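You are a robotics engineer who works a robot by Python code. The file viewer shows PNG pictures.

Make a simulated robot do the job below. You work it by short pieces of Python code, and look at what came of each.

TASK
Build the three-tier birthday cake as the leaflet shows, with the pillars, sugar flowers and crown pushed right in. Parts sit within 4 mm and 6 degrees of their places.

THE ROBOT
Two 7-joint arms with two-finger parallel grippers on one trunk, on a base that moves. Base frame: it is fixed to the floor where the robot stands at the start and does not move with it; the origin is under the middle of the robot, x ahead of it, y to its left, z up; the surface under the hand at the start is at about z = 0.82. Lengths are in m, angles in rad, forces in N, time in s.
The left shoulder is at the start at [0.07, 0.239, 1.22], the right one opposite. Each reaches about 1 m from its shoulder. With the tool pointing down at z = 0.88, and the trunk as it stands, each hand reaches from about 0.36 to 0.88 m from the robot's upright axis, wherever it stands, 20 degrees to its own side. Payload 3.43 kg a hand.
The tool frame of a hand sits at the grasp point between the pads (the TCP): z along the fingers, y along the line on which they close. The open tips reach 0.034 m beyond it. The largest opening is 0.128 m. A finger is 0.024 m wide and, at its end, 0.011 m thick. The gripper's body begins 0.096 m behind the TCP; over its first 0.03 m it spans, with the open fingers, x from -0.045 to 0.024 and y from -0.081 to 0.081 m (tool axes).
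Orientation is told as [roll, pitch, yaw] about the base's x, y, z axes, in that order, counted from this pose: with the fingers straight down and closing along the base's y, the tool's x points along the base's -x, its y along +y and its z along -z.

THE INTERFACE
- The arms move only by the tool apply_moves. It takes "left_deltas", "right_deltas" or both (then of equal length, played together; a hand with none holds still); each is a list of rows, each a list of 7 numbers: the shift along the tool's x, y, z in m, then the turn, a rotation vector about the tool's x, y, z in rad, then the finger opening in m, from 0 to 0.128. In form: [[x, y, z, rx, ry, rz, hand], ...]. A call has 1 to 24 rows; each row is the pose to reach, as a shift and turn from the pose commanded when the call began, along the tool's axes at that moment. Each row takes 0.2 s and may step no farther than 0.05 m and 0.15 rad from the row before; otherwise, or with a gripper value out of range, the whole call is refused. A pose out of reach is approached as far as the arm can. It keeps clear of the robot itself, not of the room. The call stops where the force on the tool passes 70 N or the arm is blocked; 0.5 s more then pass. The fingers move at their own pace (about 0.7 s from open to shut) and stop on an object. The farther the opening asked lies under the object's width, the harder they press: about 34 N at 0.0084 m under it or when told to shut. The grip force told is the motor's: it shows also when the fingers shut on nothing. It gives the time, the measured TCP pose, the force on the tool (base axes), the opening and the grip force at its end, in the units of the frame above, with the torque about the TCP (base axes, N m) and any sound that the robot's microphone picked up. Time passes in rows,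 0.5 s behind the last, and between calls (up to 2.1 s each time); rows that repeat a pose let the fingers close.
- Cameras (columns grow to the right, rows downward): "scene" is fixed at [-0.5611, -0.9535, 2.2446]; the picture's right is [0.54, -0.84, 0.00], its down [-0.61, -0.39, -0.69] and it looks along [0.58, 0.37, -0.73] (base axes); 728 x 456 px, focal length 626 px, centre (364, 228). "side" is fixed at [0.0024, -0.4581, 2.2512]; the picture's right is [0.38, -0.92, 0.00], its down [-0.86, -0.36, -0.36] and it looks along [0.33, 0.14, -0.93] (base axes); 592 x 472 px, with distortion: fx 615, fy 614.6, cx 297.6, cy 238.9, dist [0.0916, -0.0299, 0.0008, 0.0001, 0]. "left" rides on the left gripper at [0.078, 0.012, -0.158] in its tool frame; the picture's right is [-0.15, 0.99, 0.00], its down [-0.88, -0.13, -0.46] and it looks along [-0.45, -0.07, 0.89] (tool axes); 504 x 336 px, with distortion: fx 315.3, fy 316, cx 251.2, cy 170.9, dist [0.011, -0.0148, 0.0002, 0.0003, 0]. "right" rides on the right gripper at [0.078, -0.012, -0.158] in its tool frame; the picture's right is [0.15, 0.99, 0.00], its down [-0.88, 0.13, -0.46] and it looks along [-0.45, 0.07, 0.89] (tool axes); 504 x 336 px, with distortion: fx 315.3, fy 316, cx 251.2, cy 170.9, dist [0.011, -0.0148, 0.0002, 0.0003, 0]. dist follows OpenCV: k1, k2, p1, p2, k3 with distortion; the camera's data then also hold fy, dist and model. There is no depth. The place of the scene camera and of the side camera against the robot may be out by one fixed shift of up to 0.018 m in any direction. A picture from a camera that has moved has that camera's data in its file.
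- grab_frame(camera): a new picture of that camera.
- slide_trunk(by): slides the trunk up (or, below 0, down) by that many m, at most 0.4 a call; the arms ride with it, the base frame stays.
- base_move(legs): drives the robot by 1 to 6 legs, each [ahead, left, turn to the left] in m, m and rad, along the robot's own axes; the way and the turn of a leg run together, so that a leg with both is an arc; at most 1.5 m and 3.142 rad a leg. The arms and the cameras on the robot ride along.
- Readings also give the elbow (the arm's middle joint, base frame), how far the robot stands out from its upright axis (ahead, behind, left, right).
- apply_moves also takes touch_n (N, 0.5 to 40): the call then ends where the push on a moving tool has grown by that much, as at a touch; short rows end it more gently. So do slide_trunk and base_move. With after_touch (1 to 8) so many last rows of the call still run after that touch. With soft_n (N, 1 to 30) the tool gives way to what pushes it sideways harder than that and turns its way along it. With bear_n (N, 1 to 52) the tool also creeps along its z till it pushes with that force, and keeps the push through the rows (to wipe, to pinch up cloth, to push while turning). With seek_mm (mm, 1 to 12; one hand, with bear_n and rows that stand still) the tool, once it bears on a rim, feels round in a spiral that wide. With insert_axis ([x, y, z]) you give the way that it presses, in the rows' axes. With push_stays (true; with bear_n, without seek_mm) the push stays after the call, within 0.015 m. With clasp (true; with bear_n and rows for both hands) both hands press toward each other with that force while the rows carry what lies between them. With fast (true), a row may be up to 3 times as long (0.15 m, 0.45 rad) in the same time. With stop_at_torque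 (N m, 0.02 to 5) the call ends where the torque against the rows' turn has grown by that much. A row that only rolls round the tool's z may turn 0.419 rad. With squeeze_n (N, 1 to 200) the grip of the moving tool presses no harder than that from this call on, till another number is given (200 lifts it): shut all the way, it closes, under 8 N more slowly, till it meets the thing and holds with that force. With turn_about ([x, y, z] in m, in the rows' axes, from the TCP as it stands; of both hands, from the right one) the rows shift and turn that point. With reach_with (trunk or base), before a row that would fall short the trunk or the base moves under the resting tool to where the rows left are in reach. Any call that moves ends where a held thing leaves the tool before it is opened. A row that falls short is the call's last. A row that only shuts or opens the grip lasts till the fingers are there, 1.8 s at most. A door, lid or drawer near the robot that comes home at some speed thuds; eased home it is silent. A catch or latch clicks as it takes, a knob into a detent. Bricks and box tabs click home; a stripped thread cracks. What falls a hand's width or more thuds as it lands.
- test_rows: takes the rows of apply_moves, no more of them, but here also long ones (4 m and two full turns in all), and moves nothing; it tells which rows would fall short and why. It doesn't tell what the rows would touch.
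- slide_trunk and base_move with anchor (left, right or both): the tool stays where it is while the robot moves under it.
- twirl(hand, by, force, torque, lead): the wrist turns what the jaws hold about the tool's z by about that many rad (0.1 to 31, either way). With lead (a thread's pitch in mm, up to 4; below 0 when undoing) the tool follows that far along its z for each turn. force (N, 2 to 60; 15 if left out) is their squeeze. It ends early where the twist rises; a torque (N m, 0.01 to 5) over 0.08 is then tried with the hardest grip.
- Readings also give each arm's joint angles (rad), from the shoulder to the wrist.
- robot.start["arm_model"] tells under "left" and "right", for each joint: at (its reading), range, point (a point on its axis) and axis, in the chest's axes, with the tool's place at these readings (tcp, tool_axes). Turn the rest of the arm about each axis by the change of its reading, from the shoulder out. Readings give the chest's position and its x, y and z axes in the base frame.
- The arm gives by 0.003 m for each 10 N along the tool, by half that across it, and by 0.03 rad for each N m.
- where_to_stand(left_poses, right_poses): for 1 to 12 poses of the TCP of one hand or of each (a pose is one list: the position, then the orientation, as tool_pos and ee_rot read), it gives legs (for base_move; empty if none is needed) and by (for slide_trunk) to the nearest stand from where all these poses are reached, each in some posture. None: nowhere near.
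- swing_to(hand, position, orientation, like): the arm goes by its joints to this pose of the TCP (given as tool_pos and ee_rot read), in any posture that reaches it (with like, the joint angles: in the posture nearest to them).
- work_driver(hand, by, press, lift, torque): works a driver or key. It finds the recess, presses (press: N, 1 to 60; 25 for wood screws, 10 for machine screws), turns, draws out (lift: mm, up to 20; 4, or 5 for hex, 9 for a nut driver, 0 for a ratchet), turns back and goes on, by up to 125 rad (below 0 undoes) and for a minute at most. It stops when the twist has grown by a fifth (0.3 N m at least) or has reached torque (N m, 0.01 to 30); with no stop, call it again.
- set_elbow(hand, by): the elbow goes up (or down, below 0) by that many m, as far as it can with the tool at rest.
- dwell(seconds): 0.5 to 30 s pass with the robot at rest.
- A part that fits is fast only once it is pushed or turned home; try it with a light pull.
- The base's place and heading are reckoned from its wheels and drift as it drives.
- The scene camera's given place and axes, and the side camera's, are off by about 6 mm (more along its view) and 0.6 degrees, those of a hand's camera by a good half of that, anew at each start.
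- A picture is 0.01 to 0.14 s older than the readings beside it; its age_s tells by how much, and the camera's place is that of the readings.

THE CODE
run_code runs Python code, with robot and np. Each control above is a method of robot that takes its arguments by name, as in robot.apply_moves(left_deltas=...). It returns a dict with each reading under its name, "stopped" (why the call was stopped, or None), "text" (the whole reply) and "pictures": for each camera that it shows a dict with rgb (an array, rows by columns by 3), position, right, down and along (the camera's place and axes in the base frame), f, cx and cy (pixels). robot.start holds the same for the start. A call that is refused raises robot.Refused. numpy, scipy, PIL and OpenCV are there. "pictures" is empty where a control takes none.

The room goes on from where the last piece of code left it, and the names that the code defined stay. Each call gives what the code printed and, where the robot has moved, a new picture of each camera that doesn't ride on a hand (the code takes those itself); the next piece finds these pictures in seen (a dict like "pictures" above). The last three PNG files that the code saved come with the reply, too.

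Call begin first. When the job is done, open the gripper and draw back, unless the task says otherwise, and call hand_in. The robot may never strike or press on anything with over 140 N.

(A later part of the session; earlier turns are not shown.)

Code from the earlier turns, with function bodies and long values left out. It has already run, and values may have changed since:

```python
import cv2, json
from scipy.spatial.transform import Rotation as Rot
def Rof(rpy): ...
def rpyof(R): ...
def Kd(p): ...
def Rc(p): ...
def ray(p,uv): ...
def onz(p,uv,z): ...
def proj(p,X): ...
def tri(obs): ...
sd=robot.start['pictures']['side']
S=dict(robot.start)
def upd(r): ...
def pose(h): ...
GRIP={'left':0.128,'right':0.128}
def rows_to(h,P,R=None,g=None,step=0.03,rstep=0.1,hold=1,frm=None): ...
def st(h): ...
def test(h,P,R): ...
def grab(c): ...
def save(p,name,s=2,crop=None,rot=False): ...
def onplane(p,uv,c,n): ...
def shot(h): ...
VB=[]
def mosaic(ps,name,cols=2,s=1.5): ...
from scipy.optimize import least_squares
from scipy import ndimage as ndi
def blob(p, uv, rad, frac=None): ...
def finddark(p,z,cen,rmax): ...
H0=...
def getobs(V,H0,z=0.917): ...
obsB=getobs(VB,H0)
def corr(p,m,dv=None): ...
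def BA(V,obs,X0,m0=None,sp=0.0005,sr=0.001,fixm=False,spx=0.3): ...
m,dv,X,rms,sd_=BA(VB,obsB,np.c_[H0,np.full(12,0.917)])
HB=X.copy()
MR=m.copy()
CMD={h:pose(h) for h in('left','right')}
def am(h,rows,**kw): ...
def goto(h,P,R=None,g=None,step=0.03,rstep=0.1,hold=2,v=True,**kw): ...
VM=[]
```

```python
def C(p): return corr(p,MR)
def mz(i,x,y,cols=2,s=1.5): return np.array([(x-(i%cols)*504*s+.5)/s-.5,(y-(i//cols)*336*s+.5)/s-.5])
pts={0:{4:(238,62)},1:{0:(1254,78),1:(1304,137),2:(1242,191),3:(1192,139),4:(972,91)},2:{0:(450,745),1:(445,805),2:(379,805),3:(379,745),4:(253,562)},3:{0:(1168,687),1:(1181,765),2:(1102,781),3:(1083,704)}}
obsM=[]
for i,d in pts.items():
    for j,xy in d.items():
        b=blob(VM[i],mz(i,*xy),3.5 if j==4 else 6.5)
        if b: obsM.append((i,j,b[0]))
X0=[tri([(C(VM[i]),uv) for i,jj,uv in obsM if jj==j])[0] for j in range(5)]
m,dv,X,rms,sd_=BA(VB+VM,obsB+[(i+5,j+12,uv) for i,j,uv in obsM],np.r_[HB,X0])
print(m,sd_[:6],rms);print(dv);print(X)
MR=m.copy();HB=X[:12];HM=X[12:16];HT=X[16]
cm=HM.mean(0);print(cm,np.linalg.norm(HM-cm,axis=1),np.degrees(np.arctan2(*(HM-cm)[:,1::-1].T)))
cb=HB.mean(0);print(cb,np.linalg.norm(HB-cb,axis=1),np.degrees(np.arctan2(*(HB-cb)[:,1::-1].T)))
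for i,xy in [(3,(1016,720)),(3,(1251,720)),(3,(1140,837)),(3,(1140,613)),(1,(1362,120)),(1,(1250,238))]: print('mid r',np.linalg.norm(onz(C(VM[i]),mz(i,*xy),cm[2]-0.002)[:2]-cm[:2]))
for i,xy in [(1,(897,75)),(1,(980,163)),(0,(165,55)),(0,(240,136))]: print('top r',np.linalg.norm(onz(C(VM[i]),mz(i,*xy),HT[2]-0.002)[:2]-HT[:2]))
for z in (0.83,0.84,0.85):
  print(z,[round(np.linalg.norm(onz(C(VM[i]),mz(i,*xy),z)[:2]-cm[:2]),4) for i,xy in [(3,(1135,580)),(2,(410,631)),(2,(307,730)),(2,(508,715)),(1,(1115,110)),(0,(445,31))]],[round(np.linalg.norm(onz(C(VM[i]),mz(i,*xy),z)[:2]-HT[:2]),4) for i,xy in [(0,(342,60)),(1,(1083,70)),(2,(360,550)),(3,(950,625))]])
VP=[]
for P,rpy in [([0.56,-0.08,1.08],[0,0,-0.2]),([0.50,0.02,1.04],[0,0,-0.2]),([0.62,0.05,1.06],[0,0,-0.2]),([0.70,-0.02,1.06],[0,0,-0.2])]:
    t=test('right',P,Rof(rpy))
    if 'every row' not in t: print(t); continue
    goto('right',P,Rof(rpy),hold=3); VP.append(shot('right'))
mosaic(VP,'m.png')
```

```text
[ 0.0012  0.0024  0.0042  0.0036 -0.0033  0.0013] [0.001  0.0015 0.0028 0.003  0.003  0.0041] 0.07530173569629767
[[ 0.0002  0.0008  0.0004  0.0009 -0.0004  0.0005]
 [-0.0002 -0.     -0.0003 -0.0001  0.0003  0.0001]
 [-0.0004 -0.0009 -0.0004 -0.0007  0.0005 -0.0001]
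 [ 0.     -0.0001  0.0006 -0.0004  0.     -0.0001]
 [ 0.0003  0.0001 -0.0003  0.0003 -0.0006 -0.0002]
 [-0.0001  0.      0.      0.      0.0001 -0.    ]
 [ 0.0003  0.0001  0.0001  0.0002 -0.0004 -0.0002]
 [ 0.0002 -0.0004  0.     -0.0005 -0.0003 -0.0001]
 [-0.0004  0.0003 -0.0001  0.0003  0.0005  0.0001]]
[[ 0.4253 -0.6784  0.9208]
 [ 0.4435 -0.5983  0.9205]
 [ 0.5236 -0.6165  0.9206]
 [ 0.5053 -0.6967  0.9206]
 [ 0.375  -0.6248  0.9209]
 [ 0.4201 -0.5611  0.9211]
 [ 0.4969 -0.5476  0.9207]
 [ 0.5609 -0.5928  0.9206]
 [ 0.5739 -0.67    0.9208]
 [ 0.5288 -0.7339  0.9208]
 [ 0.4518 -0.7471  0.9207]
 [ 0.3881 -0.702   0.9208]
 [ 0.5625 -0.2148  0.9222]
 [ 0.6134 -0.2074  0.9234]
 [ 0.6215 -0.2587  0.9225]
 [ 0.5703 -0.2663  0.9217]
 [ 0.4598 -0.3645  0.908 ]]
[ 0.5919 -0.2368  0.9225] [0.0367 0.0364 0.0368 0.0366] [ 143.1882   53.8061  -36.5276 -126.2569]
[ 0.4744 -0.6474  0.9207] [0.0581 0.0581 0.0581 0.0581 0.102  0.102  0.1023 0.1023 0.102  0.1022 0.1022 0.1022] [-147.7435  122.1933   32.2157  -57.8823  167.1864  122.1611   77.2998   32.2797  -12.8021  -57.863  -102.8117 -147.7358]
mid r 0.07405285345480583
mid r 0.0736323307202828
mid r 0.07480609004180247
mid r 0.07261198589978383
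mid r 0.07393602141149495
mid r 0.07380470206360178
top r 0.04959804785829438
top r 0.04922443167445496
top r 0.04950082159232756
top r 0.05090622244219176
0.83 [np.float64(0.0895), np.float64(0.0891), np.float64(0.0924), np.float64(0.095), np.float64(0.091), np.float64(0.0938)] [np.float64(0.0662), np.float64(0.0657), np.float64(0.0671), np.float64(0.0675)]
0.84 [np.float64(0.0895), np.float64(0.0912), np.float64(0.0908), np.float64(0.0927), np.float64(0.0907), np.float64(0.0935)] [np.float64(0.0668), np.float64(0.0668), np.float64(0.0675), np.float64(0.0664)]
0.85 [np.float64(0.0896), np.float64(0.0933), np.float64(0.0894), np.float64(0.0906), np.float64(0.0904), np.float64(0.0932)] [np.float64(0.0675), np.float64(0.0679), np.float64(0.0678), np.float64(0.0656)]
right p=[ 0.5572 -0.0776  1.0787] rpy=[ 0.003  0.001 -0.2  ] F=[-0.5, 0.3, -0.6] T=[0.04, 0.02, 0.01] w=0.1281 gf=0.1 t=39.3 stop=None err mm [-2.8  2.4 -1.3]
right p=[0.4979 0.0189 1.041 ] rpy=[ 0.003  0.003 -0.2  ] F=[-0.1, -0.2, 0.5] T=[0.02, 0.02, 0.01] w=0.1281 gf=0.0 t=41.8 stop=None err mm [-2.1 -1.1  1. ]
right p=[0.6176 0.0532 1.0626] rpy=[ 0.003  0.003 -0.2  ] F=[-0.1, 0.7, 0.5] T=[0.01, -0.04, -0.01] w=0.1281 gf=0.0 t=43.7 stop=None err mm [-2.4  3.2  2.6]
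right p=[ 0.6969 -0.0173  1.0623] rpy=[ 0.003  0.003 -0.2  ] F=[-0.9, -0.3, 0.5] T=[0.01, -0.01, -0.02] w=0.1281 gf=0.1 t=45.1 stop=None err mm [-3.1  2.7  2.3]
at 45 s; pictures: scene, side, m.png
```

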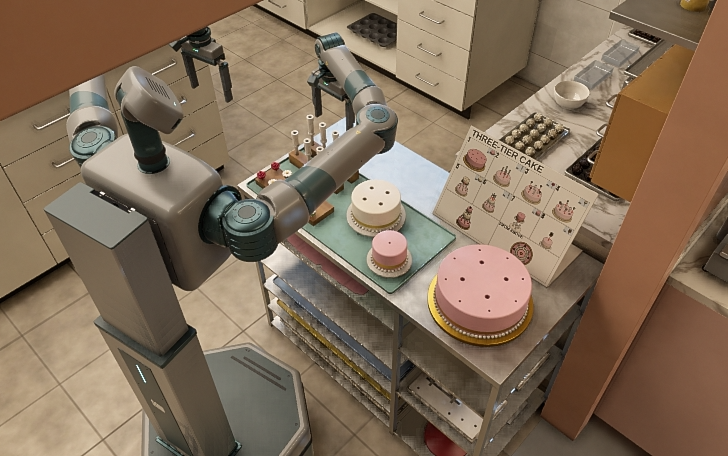

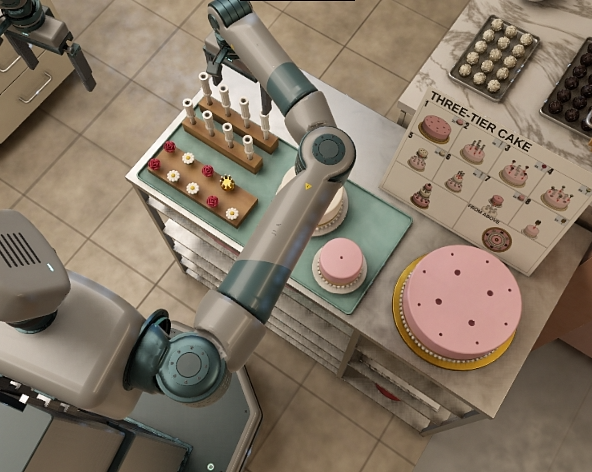

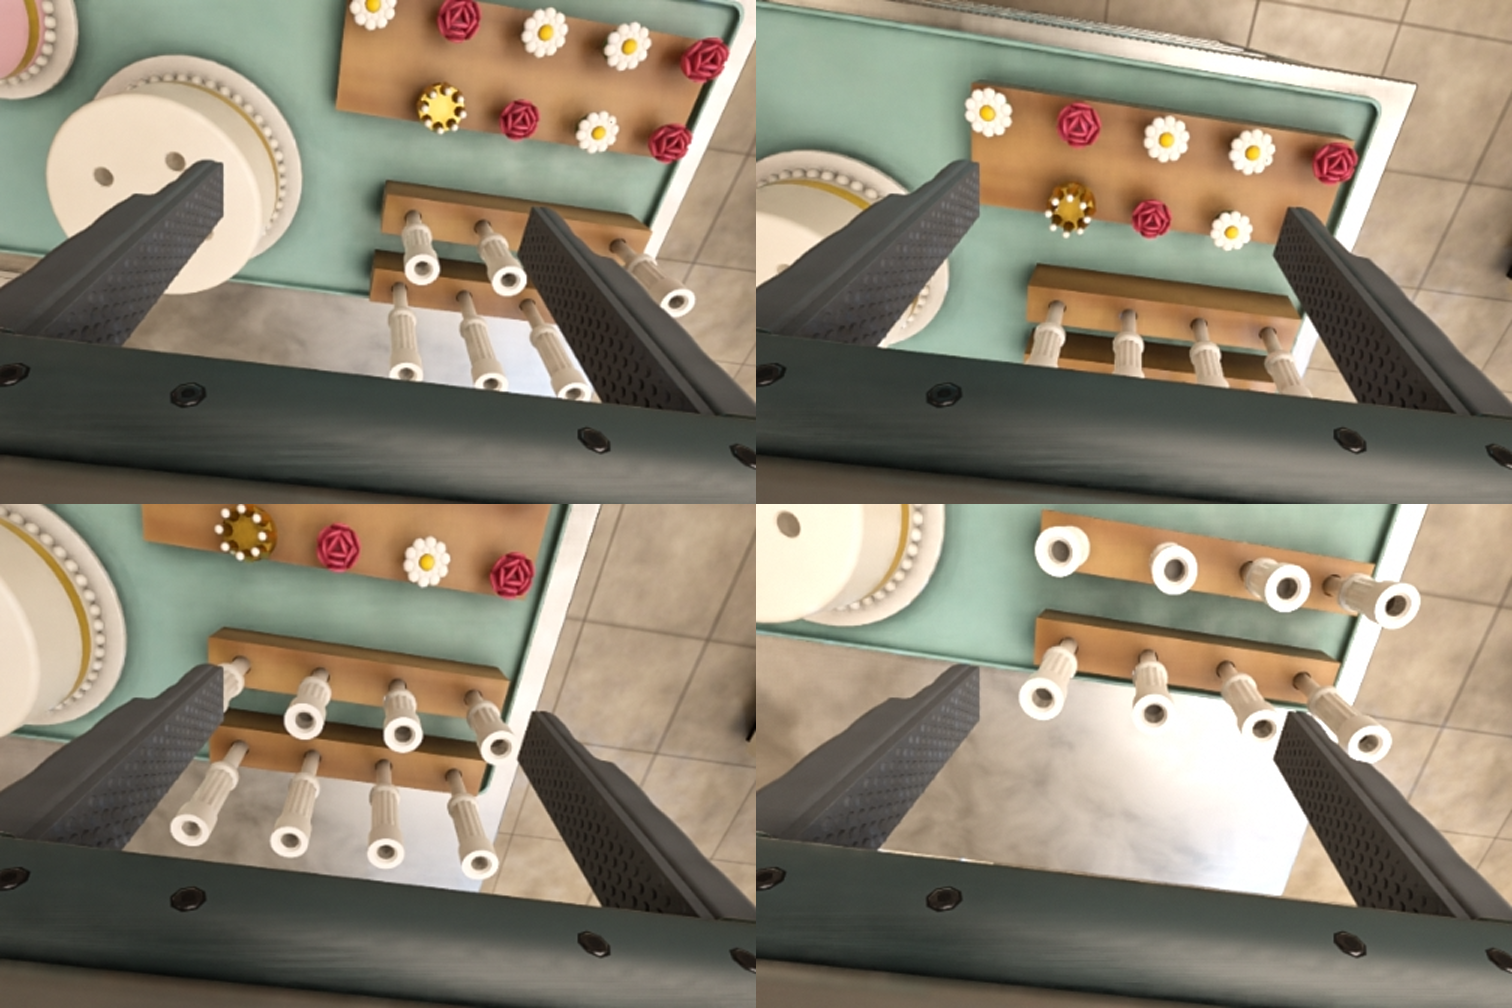

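```python
pp={ # near row (short) s0..s3 from right(-y) to left ; far row l0..l3
's0':{0:(422,268),3:(1061,550)},'s1':{0:(509,281),2:(305,720),3:(1174,569)},'s2':{2:(402,734),3:(1287,587)},'s3':{0:(678,301),2:(498,746),3:(1397,605)},
'l0':{0:(406,373),2:(190,828),3:(1042,697)},'l1':{2:(289,840),3:(1153,712),0:(491,383)},'l2':{2:(386,851),3:(1262,728),0:(573,393)},'l3':{2:(479,862),3:(1369,743)},
'dA':{0:(373,5),1:(988,112)},'rA':{0:(459,19),1:(1078,124)},'dB':{0:(545,33),1:(1167,140)},'dC':{0:(628,47),1:(1252,153)},'rB':{0:(705,59),1:(1335,162)},
'rC':{0:(519,119),1:(1151,219),2:(337,547)},'dD':{0:(598,132),1:(1232,232),2:(427,562)},'rD':{0:(671,143),2:(512,574)},'cr':{0:(441,109),1:(1069,213),2:(244,532)},
'sb0':{0:(412,216),1:(1057,307),2:(240,663)},'lb0':{0:(399,287),2:(240,747),3:(1068,645)},'lb3':{2:(454,775),3:(1301,681)}}
PT={}
for k,d in pp.items():
    PT[k],e=tri([(C(VP[i]),mz(i,*xy)) for i,xy in d.items()]); print(k,PT[k],e)
print('tray',tri([(C(VP[0]),mz(0,741,3)),(C(VP[1]),mz(1,1377,101))]),'table',tri([(C(VP[1]),mz(1,1416,84)),(sd,(126,177))]))
for i,a,b,k in[(3,(1150,569),(1197,569),'s1'),(3,(1132,712),(1174,712),'l1'),(1,(965,112),(1011,112),'dA'),(1,(1057,124),(1100,124),'rA'),(1,(1046,208),(1096,208),'cr')]:
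    print(k,np.linalg.norm(onz(C(VP[i]),mz(i,*a),PT[k][2])-onz(C(VP[i]),mz(i,*b),PT[k][2])))
```

```text
s0 [ 0.6348 -0.0507  0.9537] [0.7, 0.9]
s1 [0.6464 0.0072 0.9566] [0.4, 0.5, 0.2]
s2 [0.6578 0.0649 0.9584] [0.4, 0.5]
s3 [0.6693 0.1235 0.9579] [1.0, 1.3, 1.3]
l0 [ 0.7027 -0.0656  0.9802] [0.3, 0.8, 0.9]
l1 [ 0.7138 -0.0071  0.9815] [0.3, 0.3, 0.4]
l2 [0.7267 0.0516 0.9805] [0.4, 0.3, 0.1]
l3 [0.7378 0.1097 0.9817] [0.8, 1.0]
dA [ 0.4756 -0.0754  0.8741] [0.0, 0.0]
rA [ 0.4872 -0.0171  0.872 ] [0.1, 0.1]
dB [0.4996 0.0417 0.8763] [0.6, 0.6]
dC [0.5113 0.0989 0.8789] [0.3, 0.3]
rB [0.5226 0.1583 0.8725] [0.3, 0.3]
rC [0.5572 0.0289 0.8743] [0.7, 0.4, 0.5]
dD [0.5695 0.0879 0.8773] [0.6, 0.4, 0.4]
rD [0.5807 0.1451 0.8756] [0.0, 0.0]
cr [ 0.5455 -0.0295  0.8818] [1.0, 1.1, 0.3]
sb0 [ 0.6327 -0.0516  0.8679] [0.7, 0.8, 0.2]
lb0 [ 0.7025 -0.0655  0.8646] [0.4, 0.4, 0.2]
lb3 [0.7406 0.1111 0.8622] [0.2, 0.2]
tray (array([0.4885, 0.1949, 0.8422]), [0.4, 0.4]) table (array([0.47  , 0.1894, 0.8948]), [2.3, 0.8])
s1 0.024092193277047053
l1 0.022323246026841534
dA 0.030351478585946303
rA 0.028915538238688223
cr 0.03538051178714296
at 45 s; pictures: none, as the robot has not moved
```

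```python
goto('right',[0.50,-0.55,1.12],Rof([0,0,-0.2]))
for P,rpy in [([0.40,0.02,0.96],[0,-1.1,-0.6]),([0.38,-0.05,0.93],[0,-1.2,-0.8]),([0.42,0.15,0.96],[0,-1.1,-0.5])]:
    print(test('left',P,Rof(rpy)))
print(S['left_joint angles'],S['left_elbow'])
```

```text
right p=[ 0.5006 -0.5497  1.1217] rpy=[ 0.005  0.003 -0.2  ] F=[-0.2, -0.5, -0.1] T=[0.0, 0.01, -0.02] w=0.1281 gf=0.0 t=50.7 stop=None err mm [0.6 0.3 1.7]
left hand would fall short: row 1 (row 1: joint 4 at its end (1 is at the shoulder); short by 0.215 m and 0.698 rad; the last pose is in reach with the trunk moved by 0.1 m; with reach_with the robot looks for a place from which the rows are in reach)
left hand would fall short: row 1 (row 1: joint 4 at its end (1 is at the shoulder); short by 0.272 m and 0.838 rad; the last pose is in reach with the trunk moved by 0.05 m; with reach_with the robot looks for a place from which the rows are in reach)
left hand would fall short: row 1 (row 1: joint 4 at its end (1 is at the shoulder); short by 0.15 m and 0.628 rad; the last pose is in reach with the trunk moved by 0.1 m; with reach_with the robot looks for a place from which the rows are in reach)
[1.703, 0.983, -1.374, 1.915, 1.747, -1.831, 0.963] [0.3367, 0.5804, 1.2836]
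at 51 s; pictures: scene, side
```

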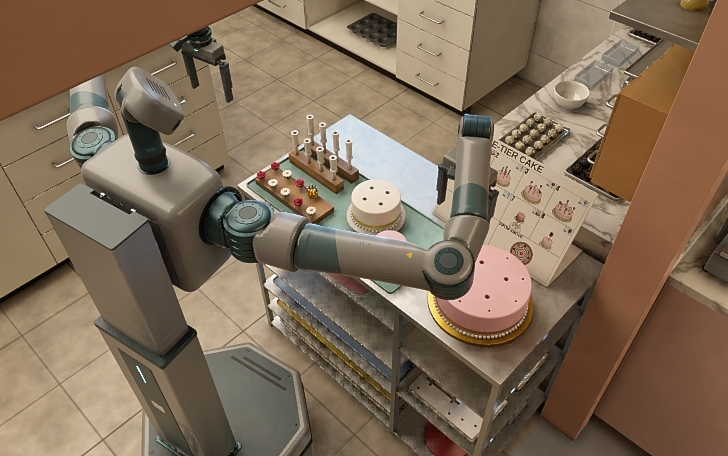

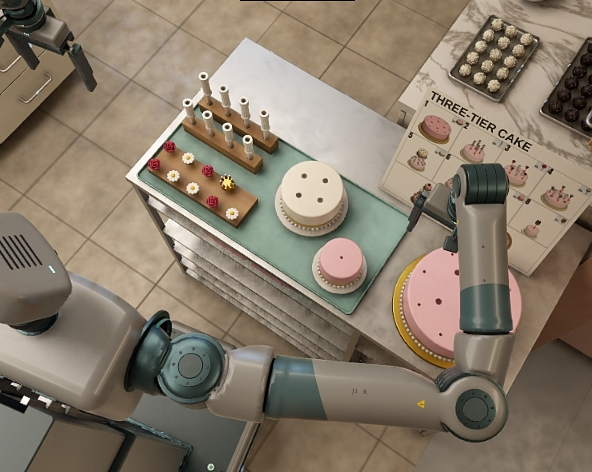

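```python
def sync():
    for h in('left','right'): CMD[h]=pose(h)
upd(robot.slide_trunk(by=0.15)); sync(); print(st('left'),S['chest position'])
for P,rpy in [([0.40,0.02,0.96],[0,-1.1,-0.6]),([0.40,-0.08,0.92],[0,-1.2,-0.9]),([0.42,-0.10,0.92],[0,-1.2,-0.9]),([0.42,0.15,0.96],[0,-1.1,-0.5]),([0.45,0.22,0.94],[0,-1.1,-0.7])]:
    print(test('left',P,Rof(rpy)))
```

```text
left p=[0.5471 0.3301 1.2888] rpy=[0.001 0.    0.001] F=[-0.1, 0.2, -1.1] T=[0.0, 0.02, -0.02] w=0.1279 gf=0.0 t=53.1 stop=None [0.0061, -0.0014, 1.3926]
left hand would fall short: row 1 (row 1: joint 4 at its end (1 is at the shoulder); short by 0.262 m and 0.681 rad; another posture of the arm reaches the last pose; with reach_with the robot looks for a place from which the rows are in reach)
every row is in reach
every row is in reach
left hand would fall short: row 1 (row 1: joint 4 at its end (1 is at the shoulder); short by 0.204 m and 0.611 rad; another posture of the arm reaches the last pose; with reach_with the robot looks for a place from which the rows are in reach)
every row is in reach
at 53 s; pictures: scene, side
```

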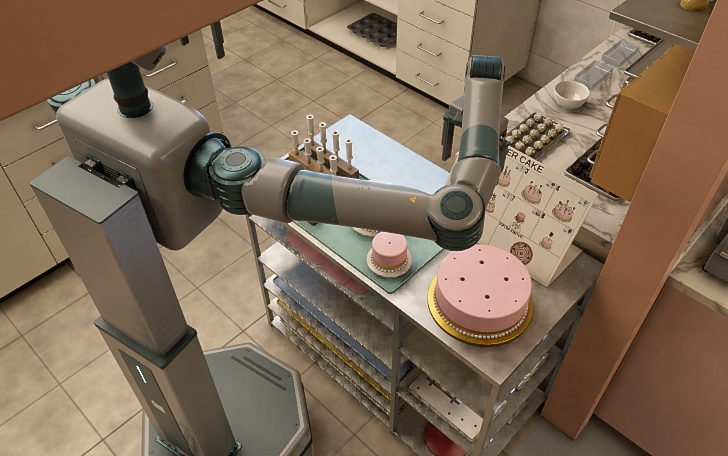

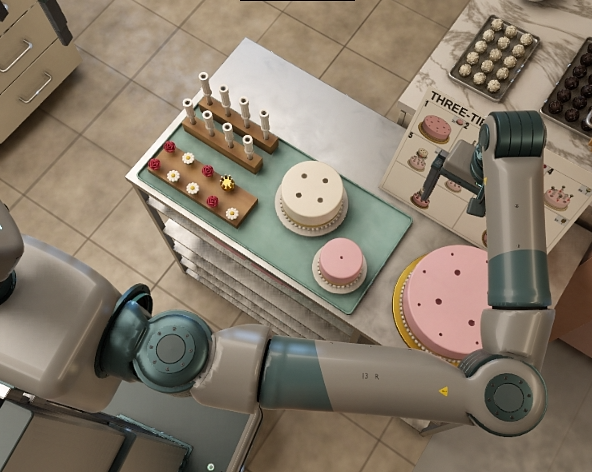

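```python
def go(h,P,R,**kw):
    p0,Rr=CMD[h]; d=Rr.T@(np.array(P)-p0); rv=Rot.from_matrix(Rr.T@R).as_rotvec()
    t=robot.test_rows(**{h+'_deltas':[[float(x) for x in list(d)+list(rv)+[GRIP[h]]]]})['text']
    if 'every row' not in t: raise Exception(t)
    return goto(h,P,R,**kw)
go('left',[0.46,0.0,1.08],Rof([0,-0.7,-0.9]))
go('left',[0.39,-0.13,0.95],Rof([0,-1.2,-0.9]))
a=shot('left'); save(a,'a.png',3,None,True); VL=[a]
print(S['left_elbow'],S['left_joint angles'])
print(test('left',[0.38,-0.14,0.91],Rof([0,-1.42,-0.8])))
```

```text
left p=[ 0.4616 -0.0017  1.0818] rpy=[-0.005 -0.702 -0.898] F=[0.4, -0.1, -0.5] T=[0.01, 0.04, 0.01] w=0.1279 gf=0.1 t=56.6 stop=None err mm [ 1.6 -1.7  1.8]
left p=[ 0.391  -0.1335  0.9539] rpy=[-0.007 -1.202 -0.898] F=[-0.1, -0.3, -0.4] T=[0.02, -0.02, 0.0] w=0.1279 gf=0.0 t=58.8 stop=None err mm [ 1.  -3.5  3.9]
[0.2805, 0.3804, 1.0427] [0.545, 0.408, -1.655, 2.101, -0.518, -0.89, 1.157]
every row is in reach
at 59 s; pictures: scene, side, a.png
```

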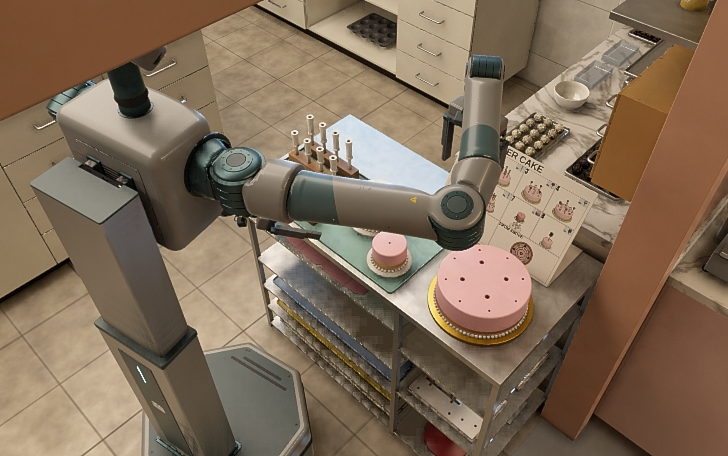

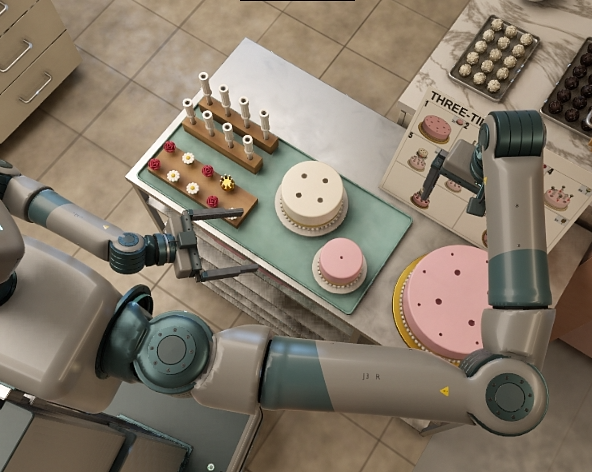

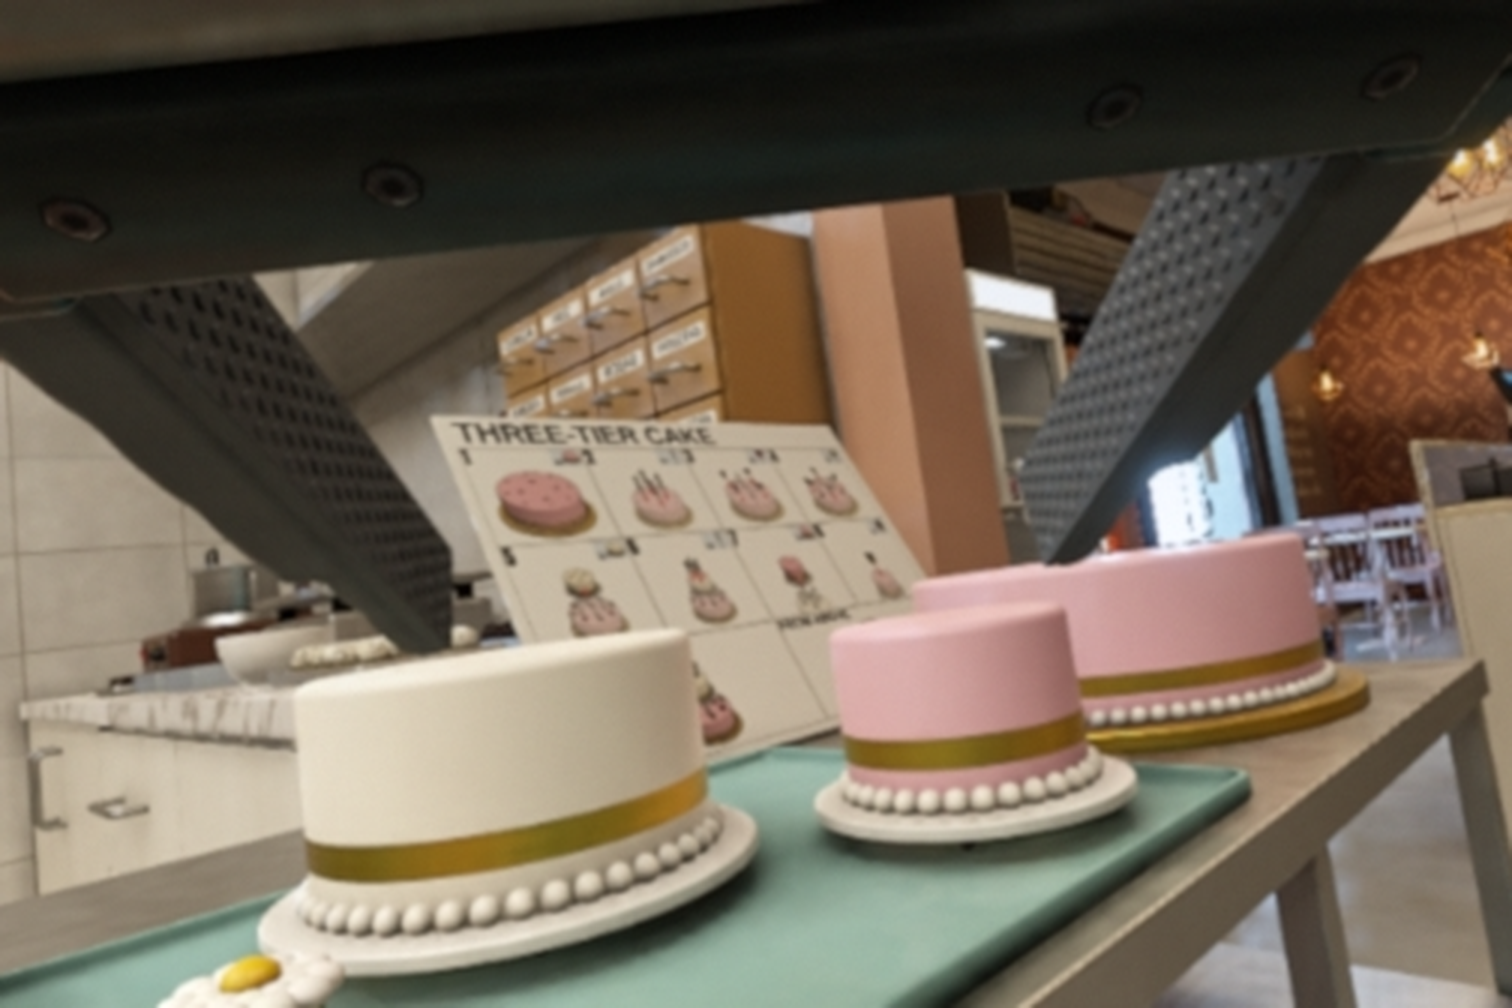

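```python
go('left',[0.375,-0.15,0.925],Rof([0,-1.45,-0.8]))
go('left',[0.375,-0.15,0.900],Rof([0,-1.45,-0.8]),step=0.01)
a=shot('left'); save(a,'a.png',4,(60,0,440,200),True); VL.append(a); print(a['position'])
go('left',[0.38,-0.06,0.915],Rof([0,-1.35,-0.1]),step=0.02)
a=shot('left'); save(a,'b.png',3,(0,0,504,250),True); VL.append(a); print(a['position'])
```

```text
left p=[ 0.3755 -0.1513  0.9268] rpy=[ 0.004 -1.448 -0.808] F=[0.9, -0.2, -0.3] T=[-0.01, 0.01, -0.01] w=0.1279 gf=0.1 t=60.0 stop=None err mm [ 0.5 -1.3  1.8]
left p=[ 0.3737 -0.1518  0.9024] rpy=[ 0.01  -1.449 -0.814] F=[-0.5, -0.9, -0.1] T=[-0.01, 0.0, 0.0] w=0.1279 gf=0.0 t=61.0 stop=None err mm [-1.3 -1.8  2.4]
[ 0.2661 -0.0241  0.8438]
left p=[ 0.3798 -0.0615  0.9177] rpy=[ 0.004 -1.351 -0.109] F=[0.3, -0.4, 0.2] T=[0.01, 0.02, -0.03] w=0.1279 gf=0.1 t=63.6 stop=None err mm [-0.2 -1.5  2.7]
[ 0.2103 -0.0319  0.8767]
at 64 s; pictures: scene, side, a.png, b.png
```

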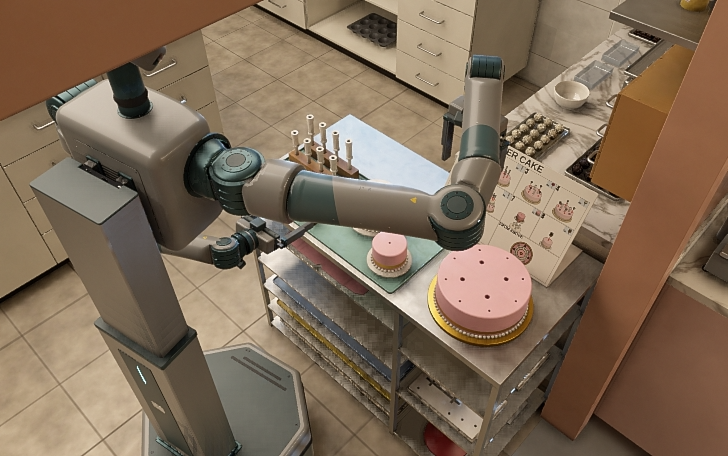

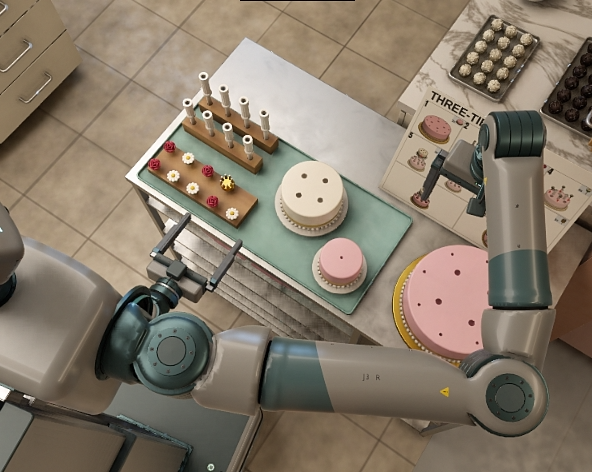

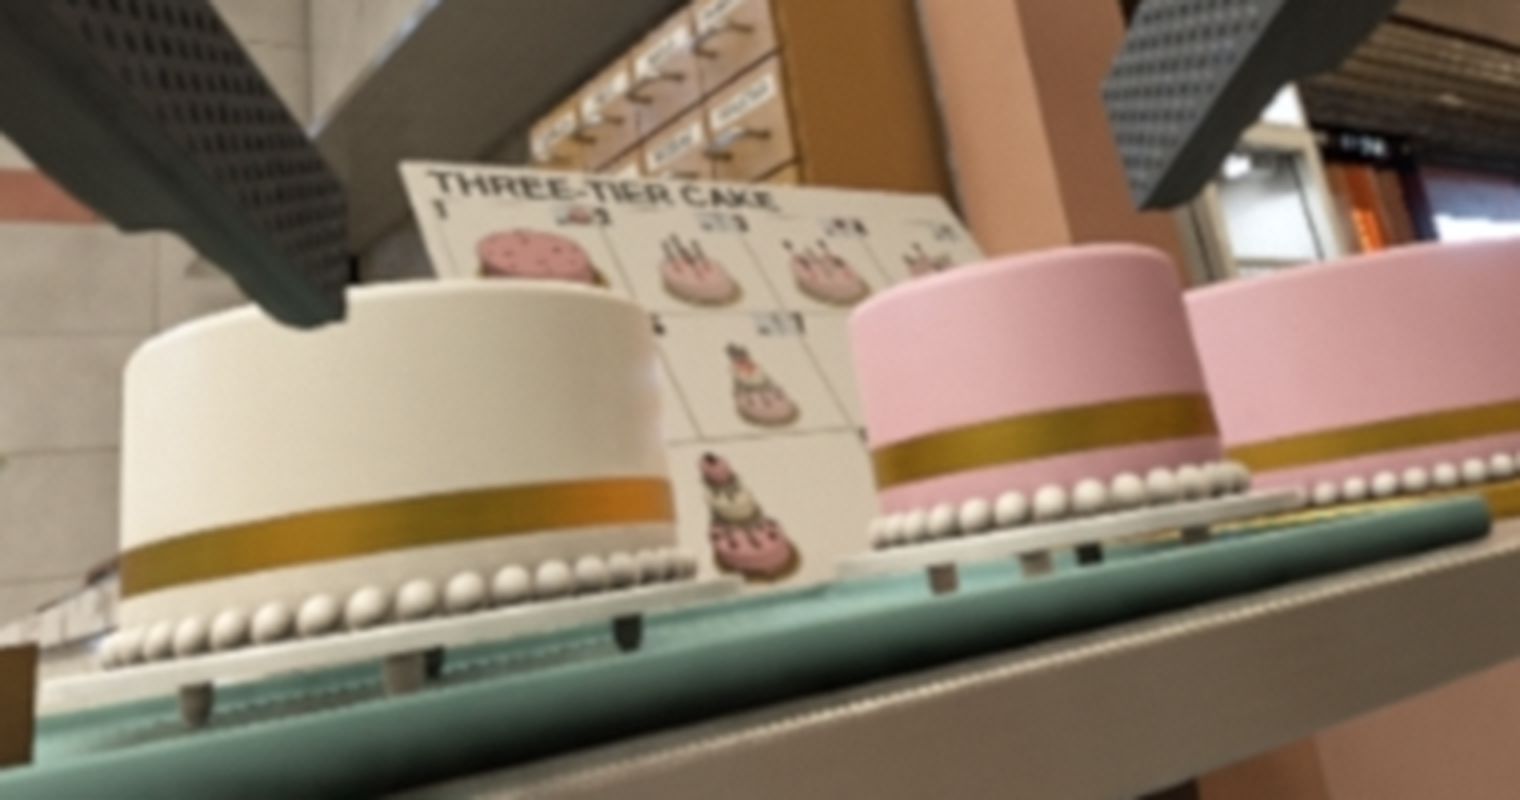

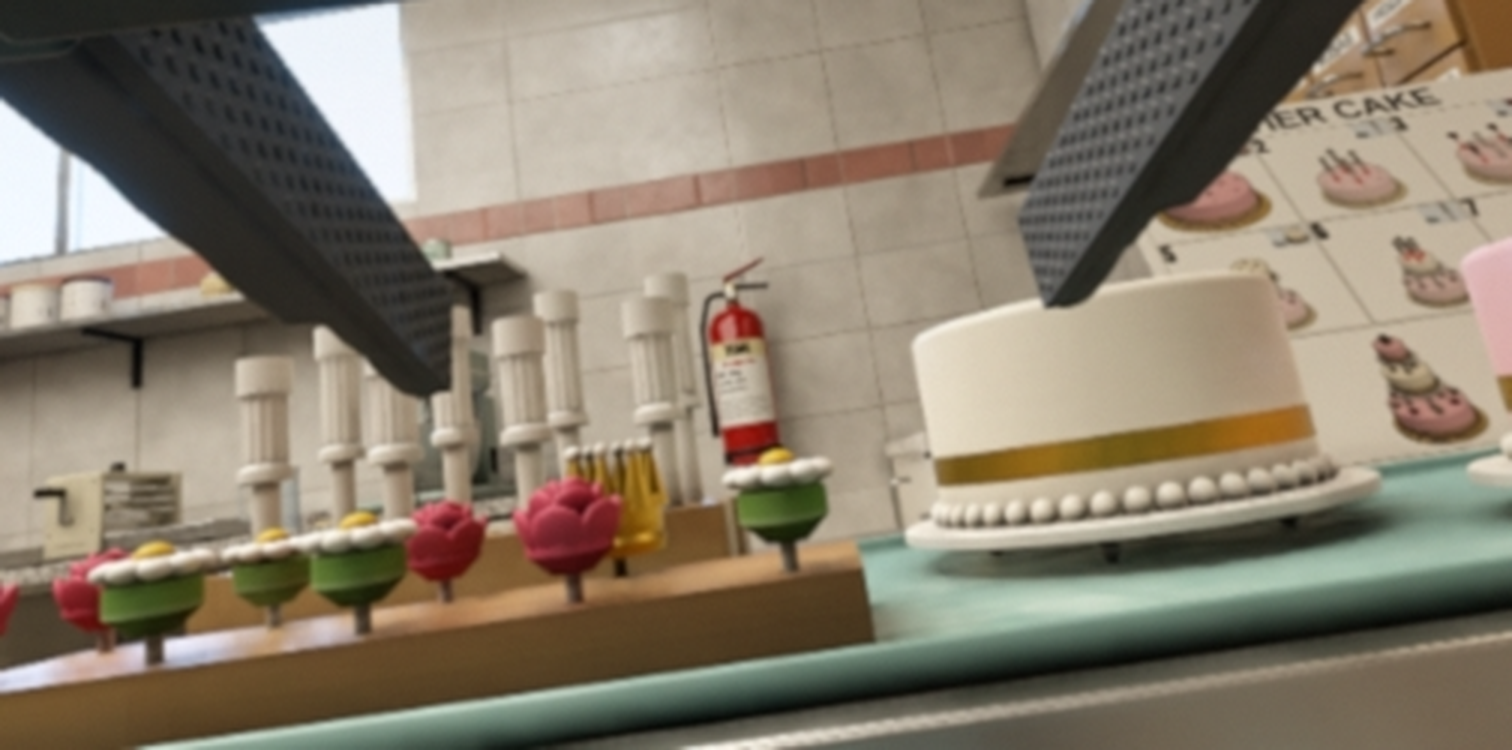

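```python
def onvert(p,uv,xy):
    o,v=ray(p,uv); n=np.r_[np.array(xy[:2])-o[:2],0]; n/=np.linalg.norm(n)
    X=o+v*((np.r_[xy[:2],0]-o)@n)/(v@n); return (X-np.r_[xy[:2],0])@np.array([-n[1],n[0],0]),X[2]
def b_(x,y): return np.array([504-x/3-.5,250-y/3-.5])
def a_(x,y): return np.array([440-x/4-.5,200-y/4-.5])
for k,l in {'s0':[(646,300),(648,335),(653,405),(657,424),(668,505),(620,315),(672,312),(650,450),(675,450)],'l0':[(665,274),(683,400),(692,503)],'l1':[(555,292),(557,320),(565,413),(566,430)],
 'dA':[(775,449),(778,465),(780,485),(783,515),(787,542),(790,570),(722,478),(832,465),(735,505),(829,497),(780,555),(797,555)],'rA':[(570,478),(572,540),(573,573),(575,601),(513,520),(623,510),(520,545),(615,540)],'cr':[(610,443),(618,553),(622,574),(665,510)]}.items():
    print(k,[np.round(onvert(VL[2],b_(*q),PT[k]),4).tolist() for q in l])
p=VL[1]
for nm,cen,r,l in[('mid',HM.mean(0),0.058,[(197,705),(403,675),(432,662),(627,633)]),('top',HT,0.0366,[(942,579),(1035,562),(1089,553),(1195,535)])]:
    for q in l:
        s,z=onvert(p,a_(*q),cen); o,v=ray(p,a_(*q)); v2=v[:2]/np.linalg.norm(v[:2]); w=o[:2]-cen[:2]; bq=w@v2; D=bq*bq-w@w+r*r
        print(nm,round(s,4),round(z,4),[round(np.degrees(np.arctan2(*(w+v2*t)[::-1])),1) for t in(-bq-np.sqrt(max(D,0)),-bq+np.sqrt(max(D,0)))])
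cm=HM.mean(0)
print([np.round(onvert(p,a_(*q),cm),4) for q in[(740,575),(740,590),(697,565),(675,540),(672,520),(670,480),(655,320)]])
print([np.round(onvert(p,a_(*q),HT),4) for q in[(1298,488),(1298,502),(1250,475),(1222,440),(1213,395),(1175,262)]])
save(VL[1],'a.png',8,(80,10,420,90),True)
```

```text
s0 [[-0.0002, 0.961], [0.0008, 0.9451], [0.0021, 0.9139], [0.0014, 0.9055], [0.0007, 0.871], [0.0122, 0.9557], [-0.0111, 0.9541], [0.0057, 0.8949], [-0.0051, 0.8934]]
l0 [[0.0001, 0.9873], [-0.0012, 0.9204], [0.0007, 0.8692]]
l1 [[-0.0001, 0.9867], [0.0002, 0.9716], [0.0005, 0.9228], [0.0008, 0.9142]]
dA [[0.0012, 0.8836], [0.001, 0.8792], [0.0012, 0.8739], [0.0016, 0.866], [0.0016, 0.8589], [0.0018, 0.8517], [0.0168, 0.878], [-0.0138, 0.8771], [0.0142, 0.8704], [-0.0116, 0.8688], [0.0039, 0.8559], [-0.0006, 0.8552]]
rA [[-0.0005, 0.8841], [0.0005, 0.8677], [0.001, 0.8591], [0.0011, 0.8519], [0.0156, 0.8752], [-0.0141, 0.8735], [0.0143, 0.8685], [-0.0111, 0.8659]]
cr [[0.0004, 0.8953], [0.0015, 0.8594], [0.0009, 0.8526], [-0.0155, 0.8707]]
mid 0.0566 0.8346 [np.float64(80.1), np.float64(50.2)]
mid 0.0046 0.8335 [np.float64(143.0), np.float64(-27.9)]
mid -0.0032 0.8355 [np.float64(149.5), np.float64(-36.7)]
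mid -0.0574 0.8346 [np.float64(-143.3), np.float64(-119.8)]
top 0.0369 0.8356 [np.float64(35.0), np.float64(35.0)]
top 0.0098 0.8363 [np.float64(105.5), np.float64(-43.3)]
top -0.0056 0.8365 [np.float64(127.6), np.float64(-69.9)]
top -0.0352 0.8369 [np.float64(-172.3), np.float64(-138.6)]
[array([-0.0927,  0.8453]), array([-0.092 ,  0.8412]), array([-0.0801,  0.8499]), array([-0.0745,  0.8578]), array([-0.0743,  0.8635]), array([-0.0751,  0.875 ]), array([-0.0765,  0.9238])]
[array([-0.0653,  0.8449]), array([-0.0643,  0.8413]), array([-0.0538,  0.8503]), array([-0.0489,  0.8608]), array([-0.0498,  0.8734]), array([-0.0492,  0.913 ])]
at 64 s; pictures: none, as the robot has not moved
```

```python
go('left',[0.39,-0.08,1.0],Rof([0,-1.2,-0.6]))
go('left',[0.46,0.05,1.12],Rof([0,-0.7,-0.8]))
go('left',[0.50,0.40,1.20],Rof([0,0,0]))
upd(robot.slide_trunk(by=-0.08)); sync(); print(S['chest position'],S['left_elbow'])
YP=-0.2; Rp=Rof([0,0,YP])
for k in ['l3','rB']: print(test('right',PT[k]+[0,0,0.0],Rp))
go('right',[0.66,-0.15,1.12],Rp,g=0.05)
go('right',PT['l0']+[0,0,0.055],Rp,g=0.05)
a=shot('right'); save(a,'a.png',3)
```

```text
left p=[ 0.3904 -0.083   1.0025] rpy=[ 0.002 -1.201 -0.6  ] F=[0.1, -0.4, -0.1] T=[0.02, -0.02, -0.03] w=0.1279 gf=0.1 t=65.4 stop=None err mm [ 0.4 -3.   2.5]
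Traceback (most recent call last):
  File "code18", line 3, in <module>
    go('left',[0.46,0.05,1.12],Rof([0,-0.7,-0.8]))
    ~~^^^^^^^^^^^^^^^^^^^^^^^^^^^^^^^^^^^^^^^^^^^^
  File "code15", line 5, in go
    if 'every row' not in t: raise Exception(t)
                             ^^^^^^^^^^^^^^^^^^
Exception: left hand would fall short: row 1 (row 1: joint 4 at its end (1 is at the shoulder); short by 0.093 m and 0.262 rad; the last pose is in reach with the trunk moved by 0.05 m; with reach_with the robot looks for a place from which the rows are in reach)
at 65 s; pictures: scene, side
```

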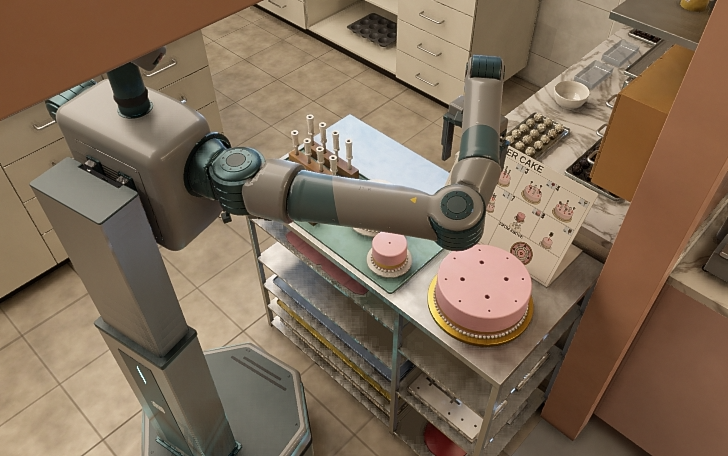

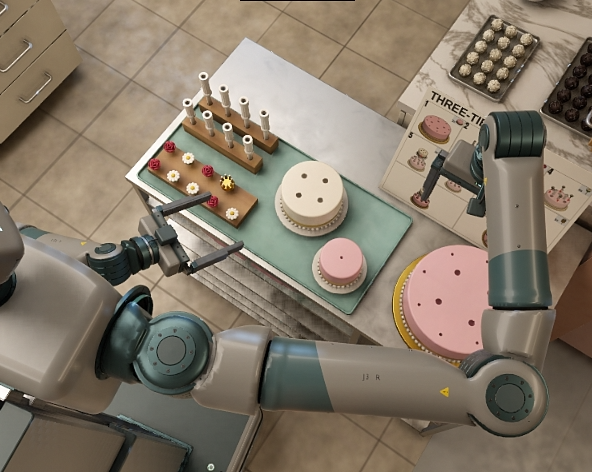

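```python
go('left',[0.48,-0.08,1.06],Rof([0,-0.7,-0.9]))
go('left',[0.56,0.10,1.16],Rof([0,-0.1,-0.5]))
go('left',[0.52,0.42,1.20],Rof([0,0,0]))
upd(robot.slide_trunk(by=-0.08)); sync(); print(S['chest position'],S['left_elbow'])
YP=-0.2; Rp=Rof([0,0,YP])
for k in ['l3','rB']: print(test('right',PT[k]+[0,0,0.0],Rp))
go('right',[0.66,-0.15,1.12],Rp,g=0.05)
go('right',PT['l0']+[0,0,0.055],Rp,g=0.05)
a=shot('right'); save(a,'a.png',3)
```

```text
left p=[ 0.4793 -0.0802  1.0627] rpy=[ 0.002 -0.705 -0.905] F=[0.2, -0.4, 0.6] T=[-0.01, -0.02, 0.01] w=0.1279 gf=0.1 t=67.2 stop=None err mm [-0.7 -0.2  2.7]
left p=[0.5591 0.0971 1.1617] rpy=[-0.011 -0.104 -0.497] F=[-0.6, 0.3, 0.5] T=[0.03, -0.01, -0.04] w=0.1279 gf=0.1 t=69.4 stop=None err mm [-0.9 -2.9  1.7]
left p=[0.5211 0.4192 1.2041] rpy=[-0.006 -0.003 -0.002] F=[0.6, 0.6, 0.2] T=[0.07, 0.0, 0.02] w=0.1279 gf=0.1 t=72.3 stop=None err mm [ 1.1 -0.8  4.1]
[0.0035, 0.0002, 1.3119] [0.2564, 0.6235, 1.2848]
every row is in reach
every row is in reach
right p=[ 0.6586 -0.1512  1.1179] rpy=[ 0.    -0.003 -0.199] F=[-0.1, -0.3, -0.1] T=[-0.03, 0.03, 0.0] w=0.05 gf=0.0 t=78.4 stop=None err mm [-1.4 -1.2 -2.1]
right p=[ 0.7015 -0.066   1.0328] rpy=[ 0.    -0.001 -0.199] F=[-0.5, -0.1, 0.2] T=[0.04, -0.03, 0.0] w=0.05 gf=0.0 t=80.1 stop=None err mm [-1.2 -0.4 -2.4]
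at 80 s; pictures: scene, side, a.png
```

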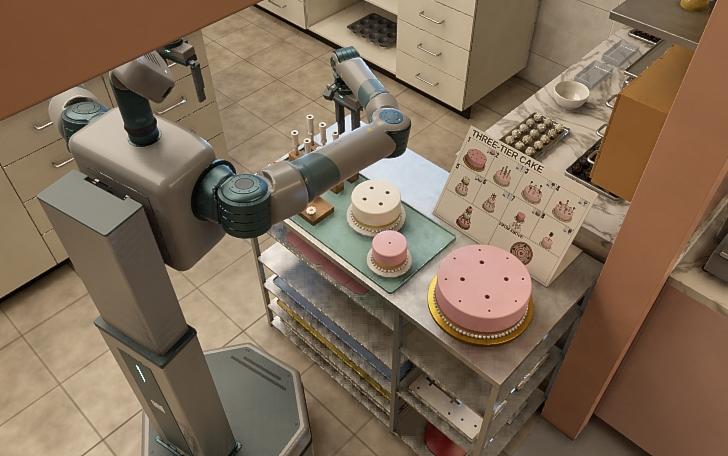

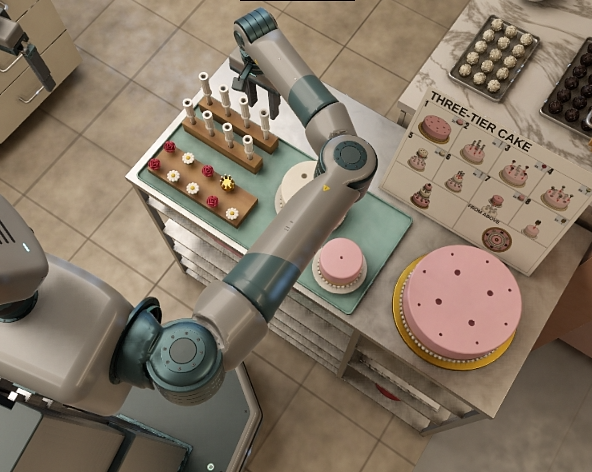

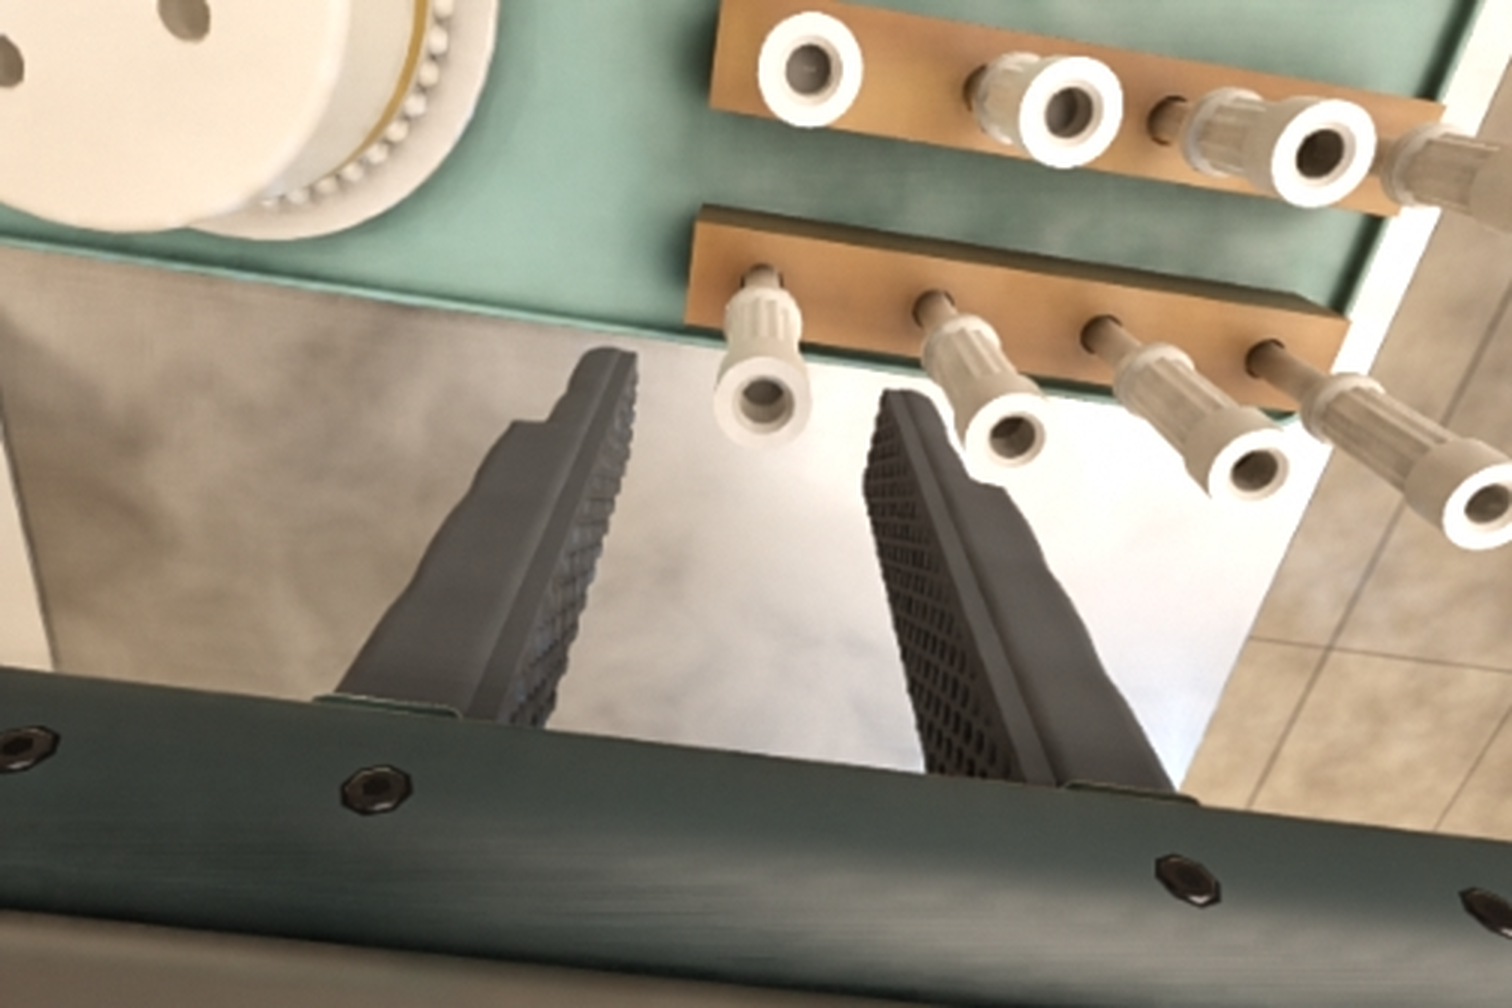

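```python
VP.append(a)
allR=VB+VM+VP
tn=np.array([p['tR'].T@(p['position']-p['tp']) for p in allR]); print(tn.mean(0),tn.std(0))
rn=Rot.from_matrix([p['tR'].T@Rc(p) for p in allR]); RN=rn.mean().as_matrix(); print((rn.mean().inv()*rn).as_rotvec().std(0))
TN={'right':np.array([0.078,-0.012,-0.158])*0.5+0.5*tn.mean(0)}; RNN={'right':RN}
def fromtool(p,w=1.0,h='right'):
    q=dict(p); pos=p['tp']+p['tR']@TN[h]; Rr=p['tR']@RNN[h]
    q['position']=w*pos+(1-w)*p['position']; Rr=Rc(p)@Rot.from_rotvec(w*Rot.from_matrix(Rc(p).T@Rr).as_rotvec()).as_matrix()
    q['right'],q['down'],q['along']=Rr.T; return q
# pillar tops
obsP=[]; keys=['s0','s1','s2','s3','l0','l1','l2','l3']
def hole(p,X,rad_m):
    pc=C(p); uv=proj(pc,X); rad=rad_m*315/((X-pc['position'])@pc['along']); return blob(p,uv,rad)
for i,p in enumerate(VP):
    for j,k in enumerate(keys):
        if i<4 and i not in pp[k]: continue
        b=hole(p,PT[k],0.0055)
        if b is not None and np.linalg.norm(b[0]-proj(C(p),PT[k]))<4: obsP.append((i,j,b[0]))
print(len(obsP),[(i,j) for i,j,_ in obsP])
for w in(0,0.5,1):
    m,dv,X,rms,sd_=BA([fromtool(p,w) for p in VB+VM],obsB+[(i+5,j+12,uv) for i,j,uv in obsM],np.r_[HB,HM,[HT]])
    print(w,m,rms,np.sqrt((dv[:5]**2).mean(0)),X[:12].mean(0))
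```

```text
[ 0.0775 -0.012  -0.1583] [0.0007 0.0008 0.001 ]
[0.0013 0.0013 0.001 ]
3 [(3, 0), (3, 1), (4, 0)]
0 [ 0.0012  0.0023  0.0042  0.0036 -0.0033  0.0013] 0.0752770301129235 [0.0002 0.0005 0.0004 0.0005 0.0004 0.0003] [ 0.4744 -0.6474  0.9207]
0.5 [ 0.0012  0.0032  0.0033  0.004  -0.0031 -0.0005] 0.06641853303318852 [0.0002 0.0004 0.0003 0.0006 0.0003 0.0003] [ 0.4744 -0.6479  0.9216]
1 [ 0.0011  0.0041  0.0023  0.0045 -0.0028 -0.0024] 0.0795147946469234 [0.0003 0.0004 0.0004 0.0006 0.0003 0.0004] [ 0.4743 -0.6484  0.9226]
at 80 s; pictures: none, as the robot has not moved
```

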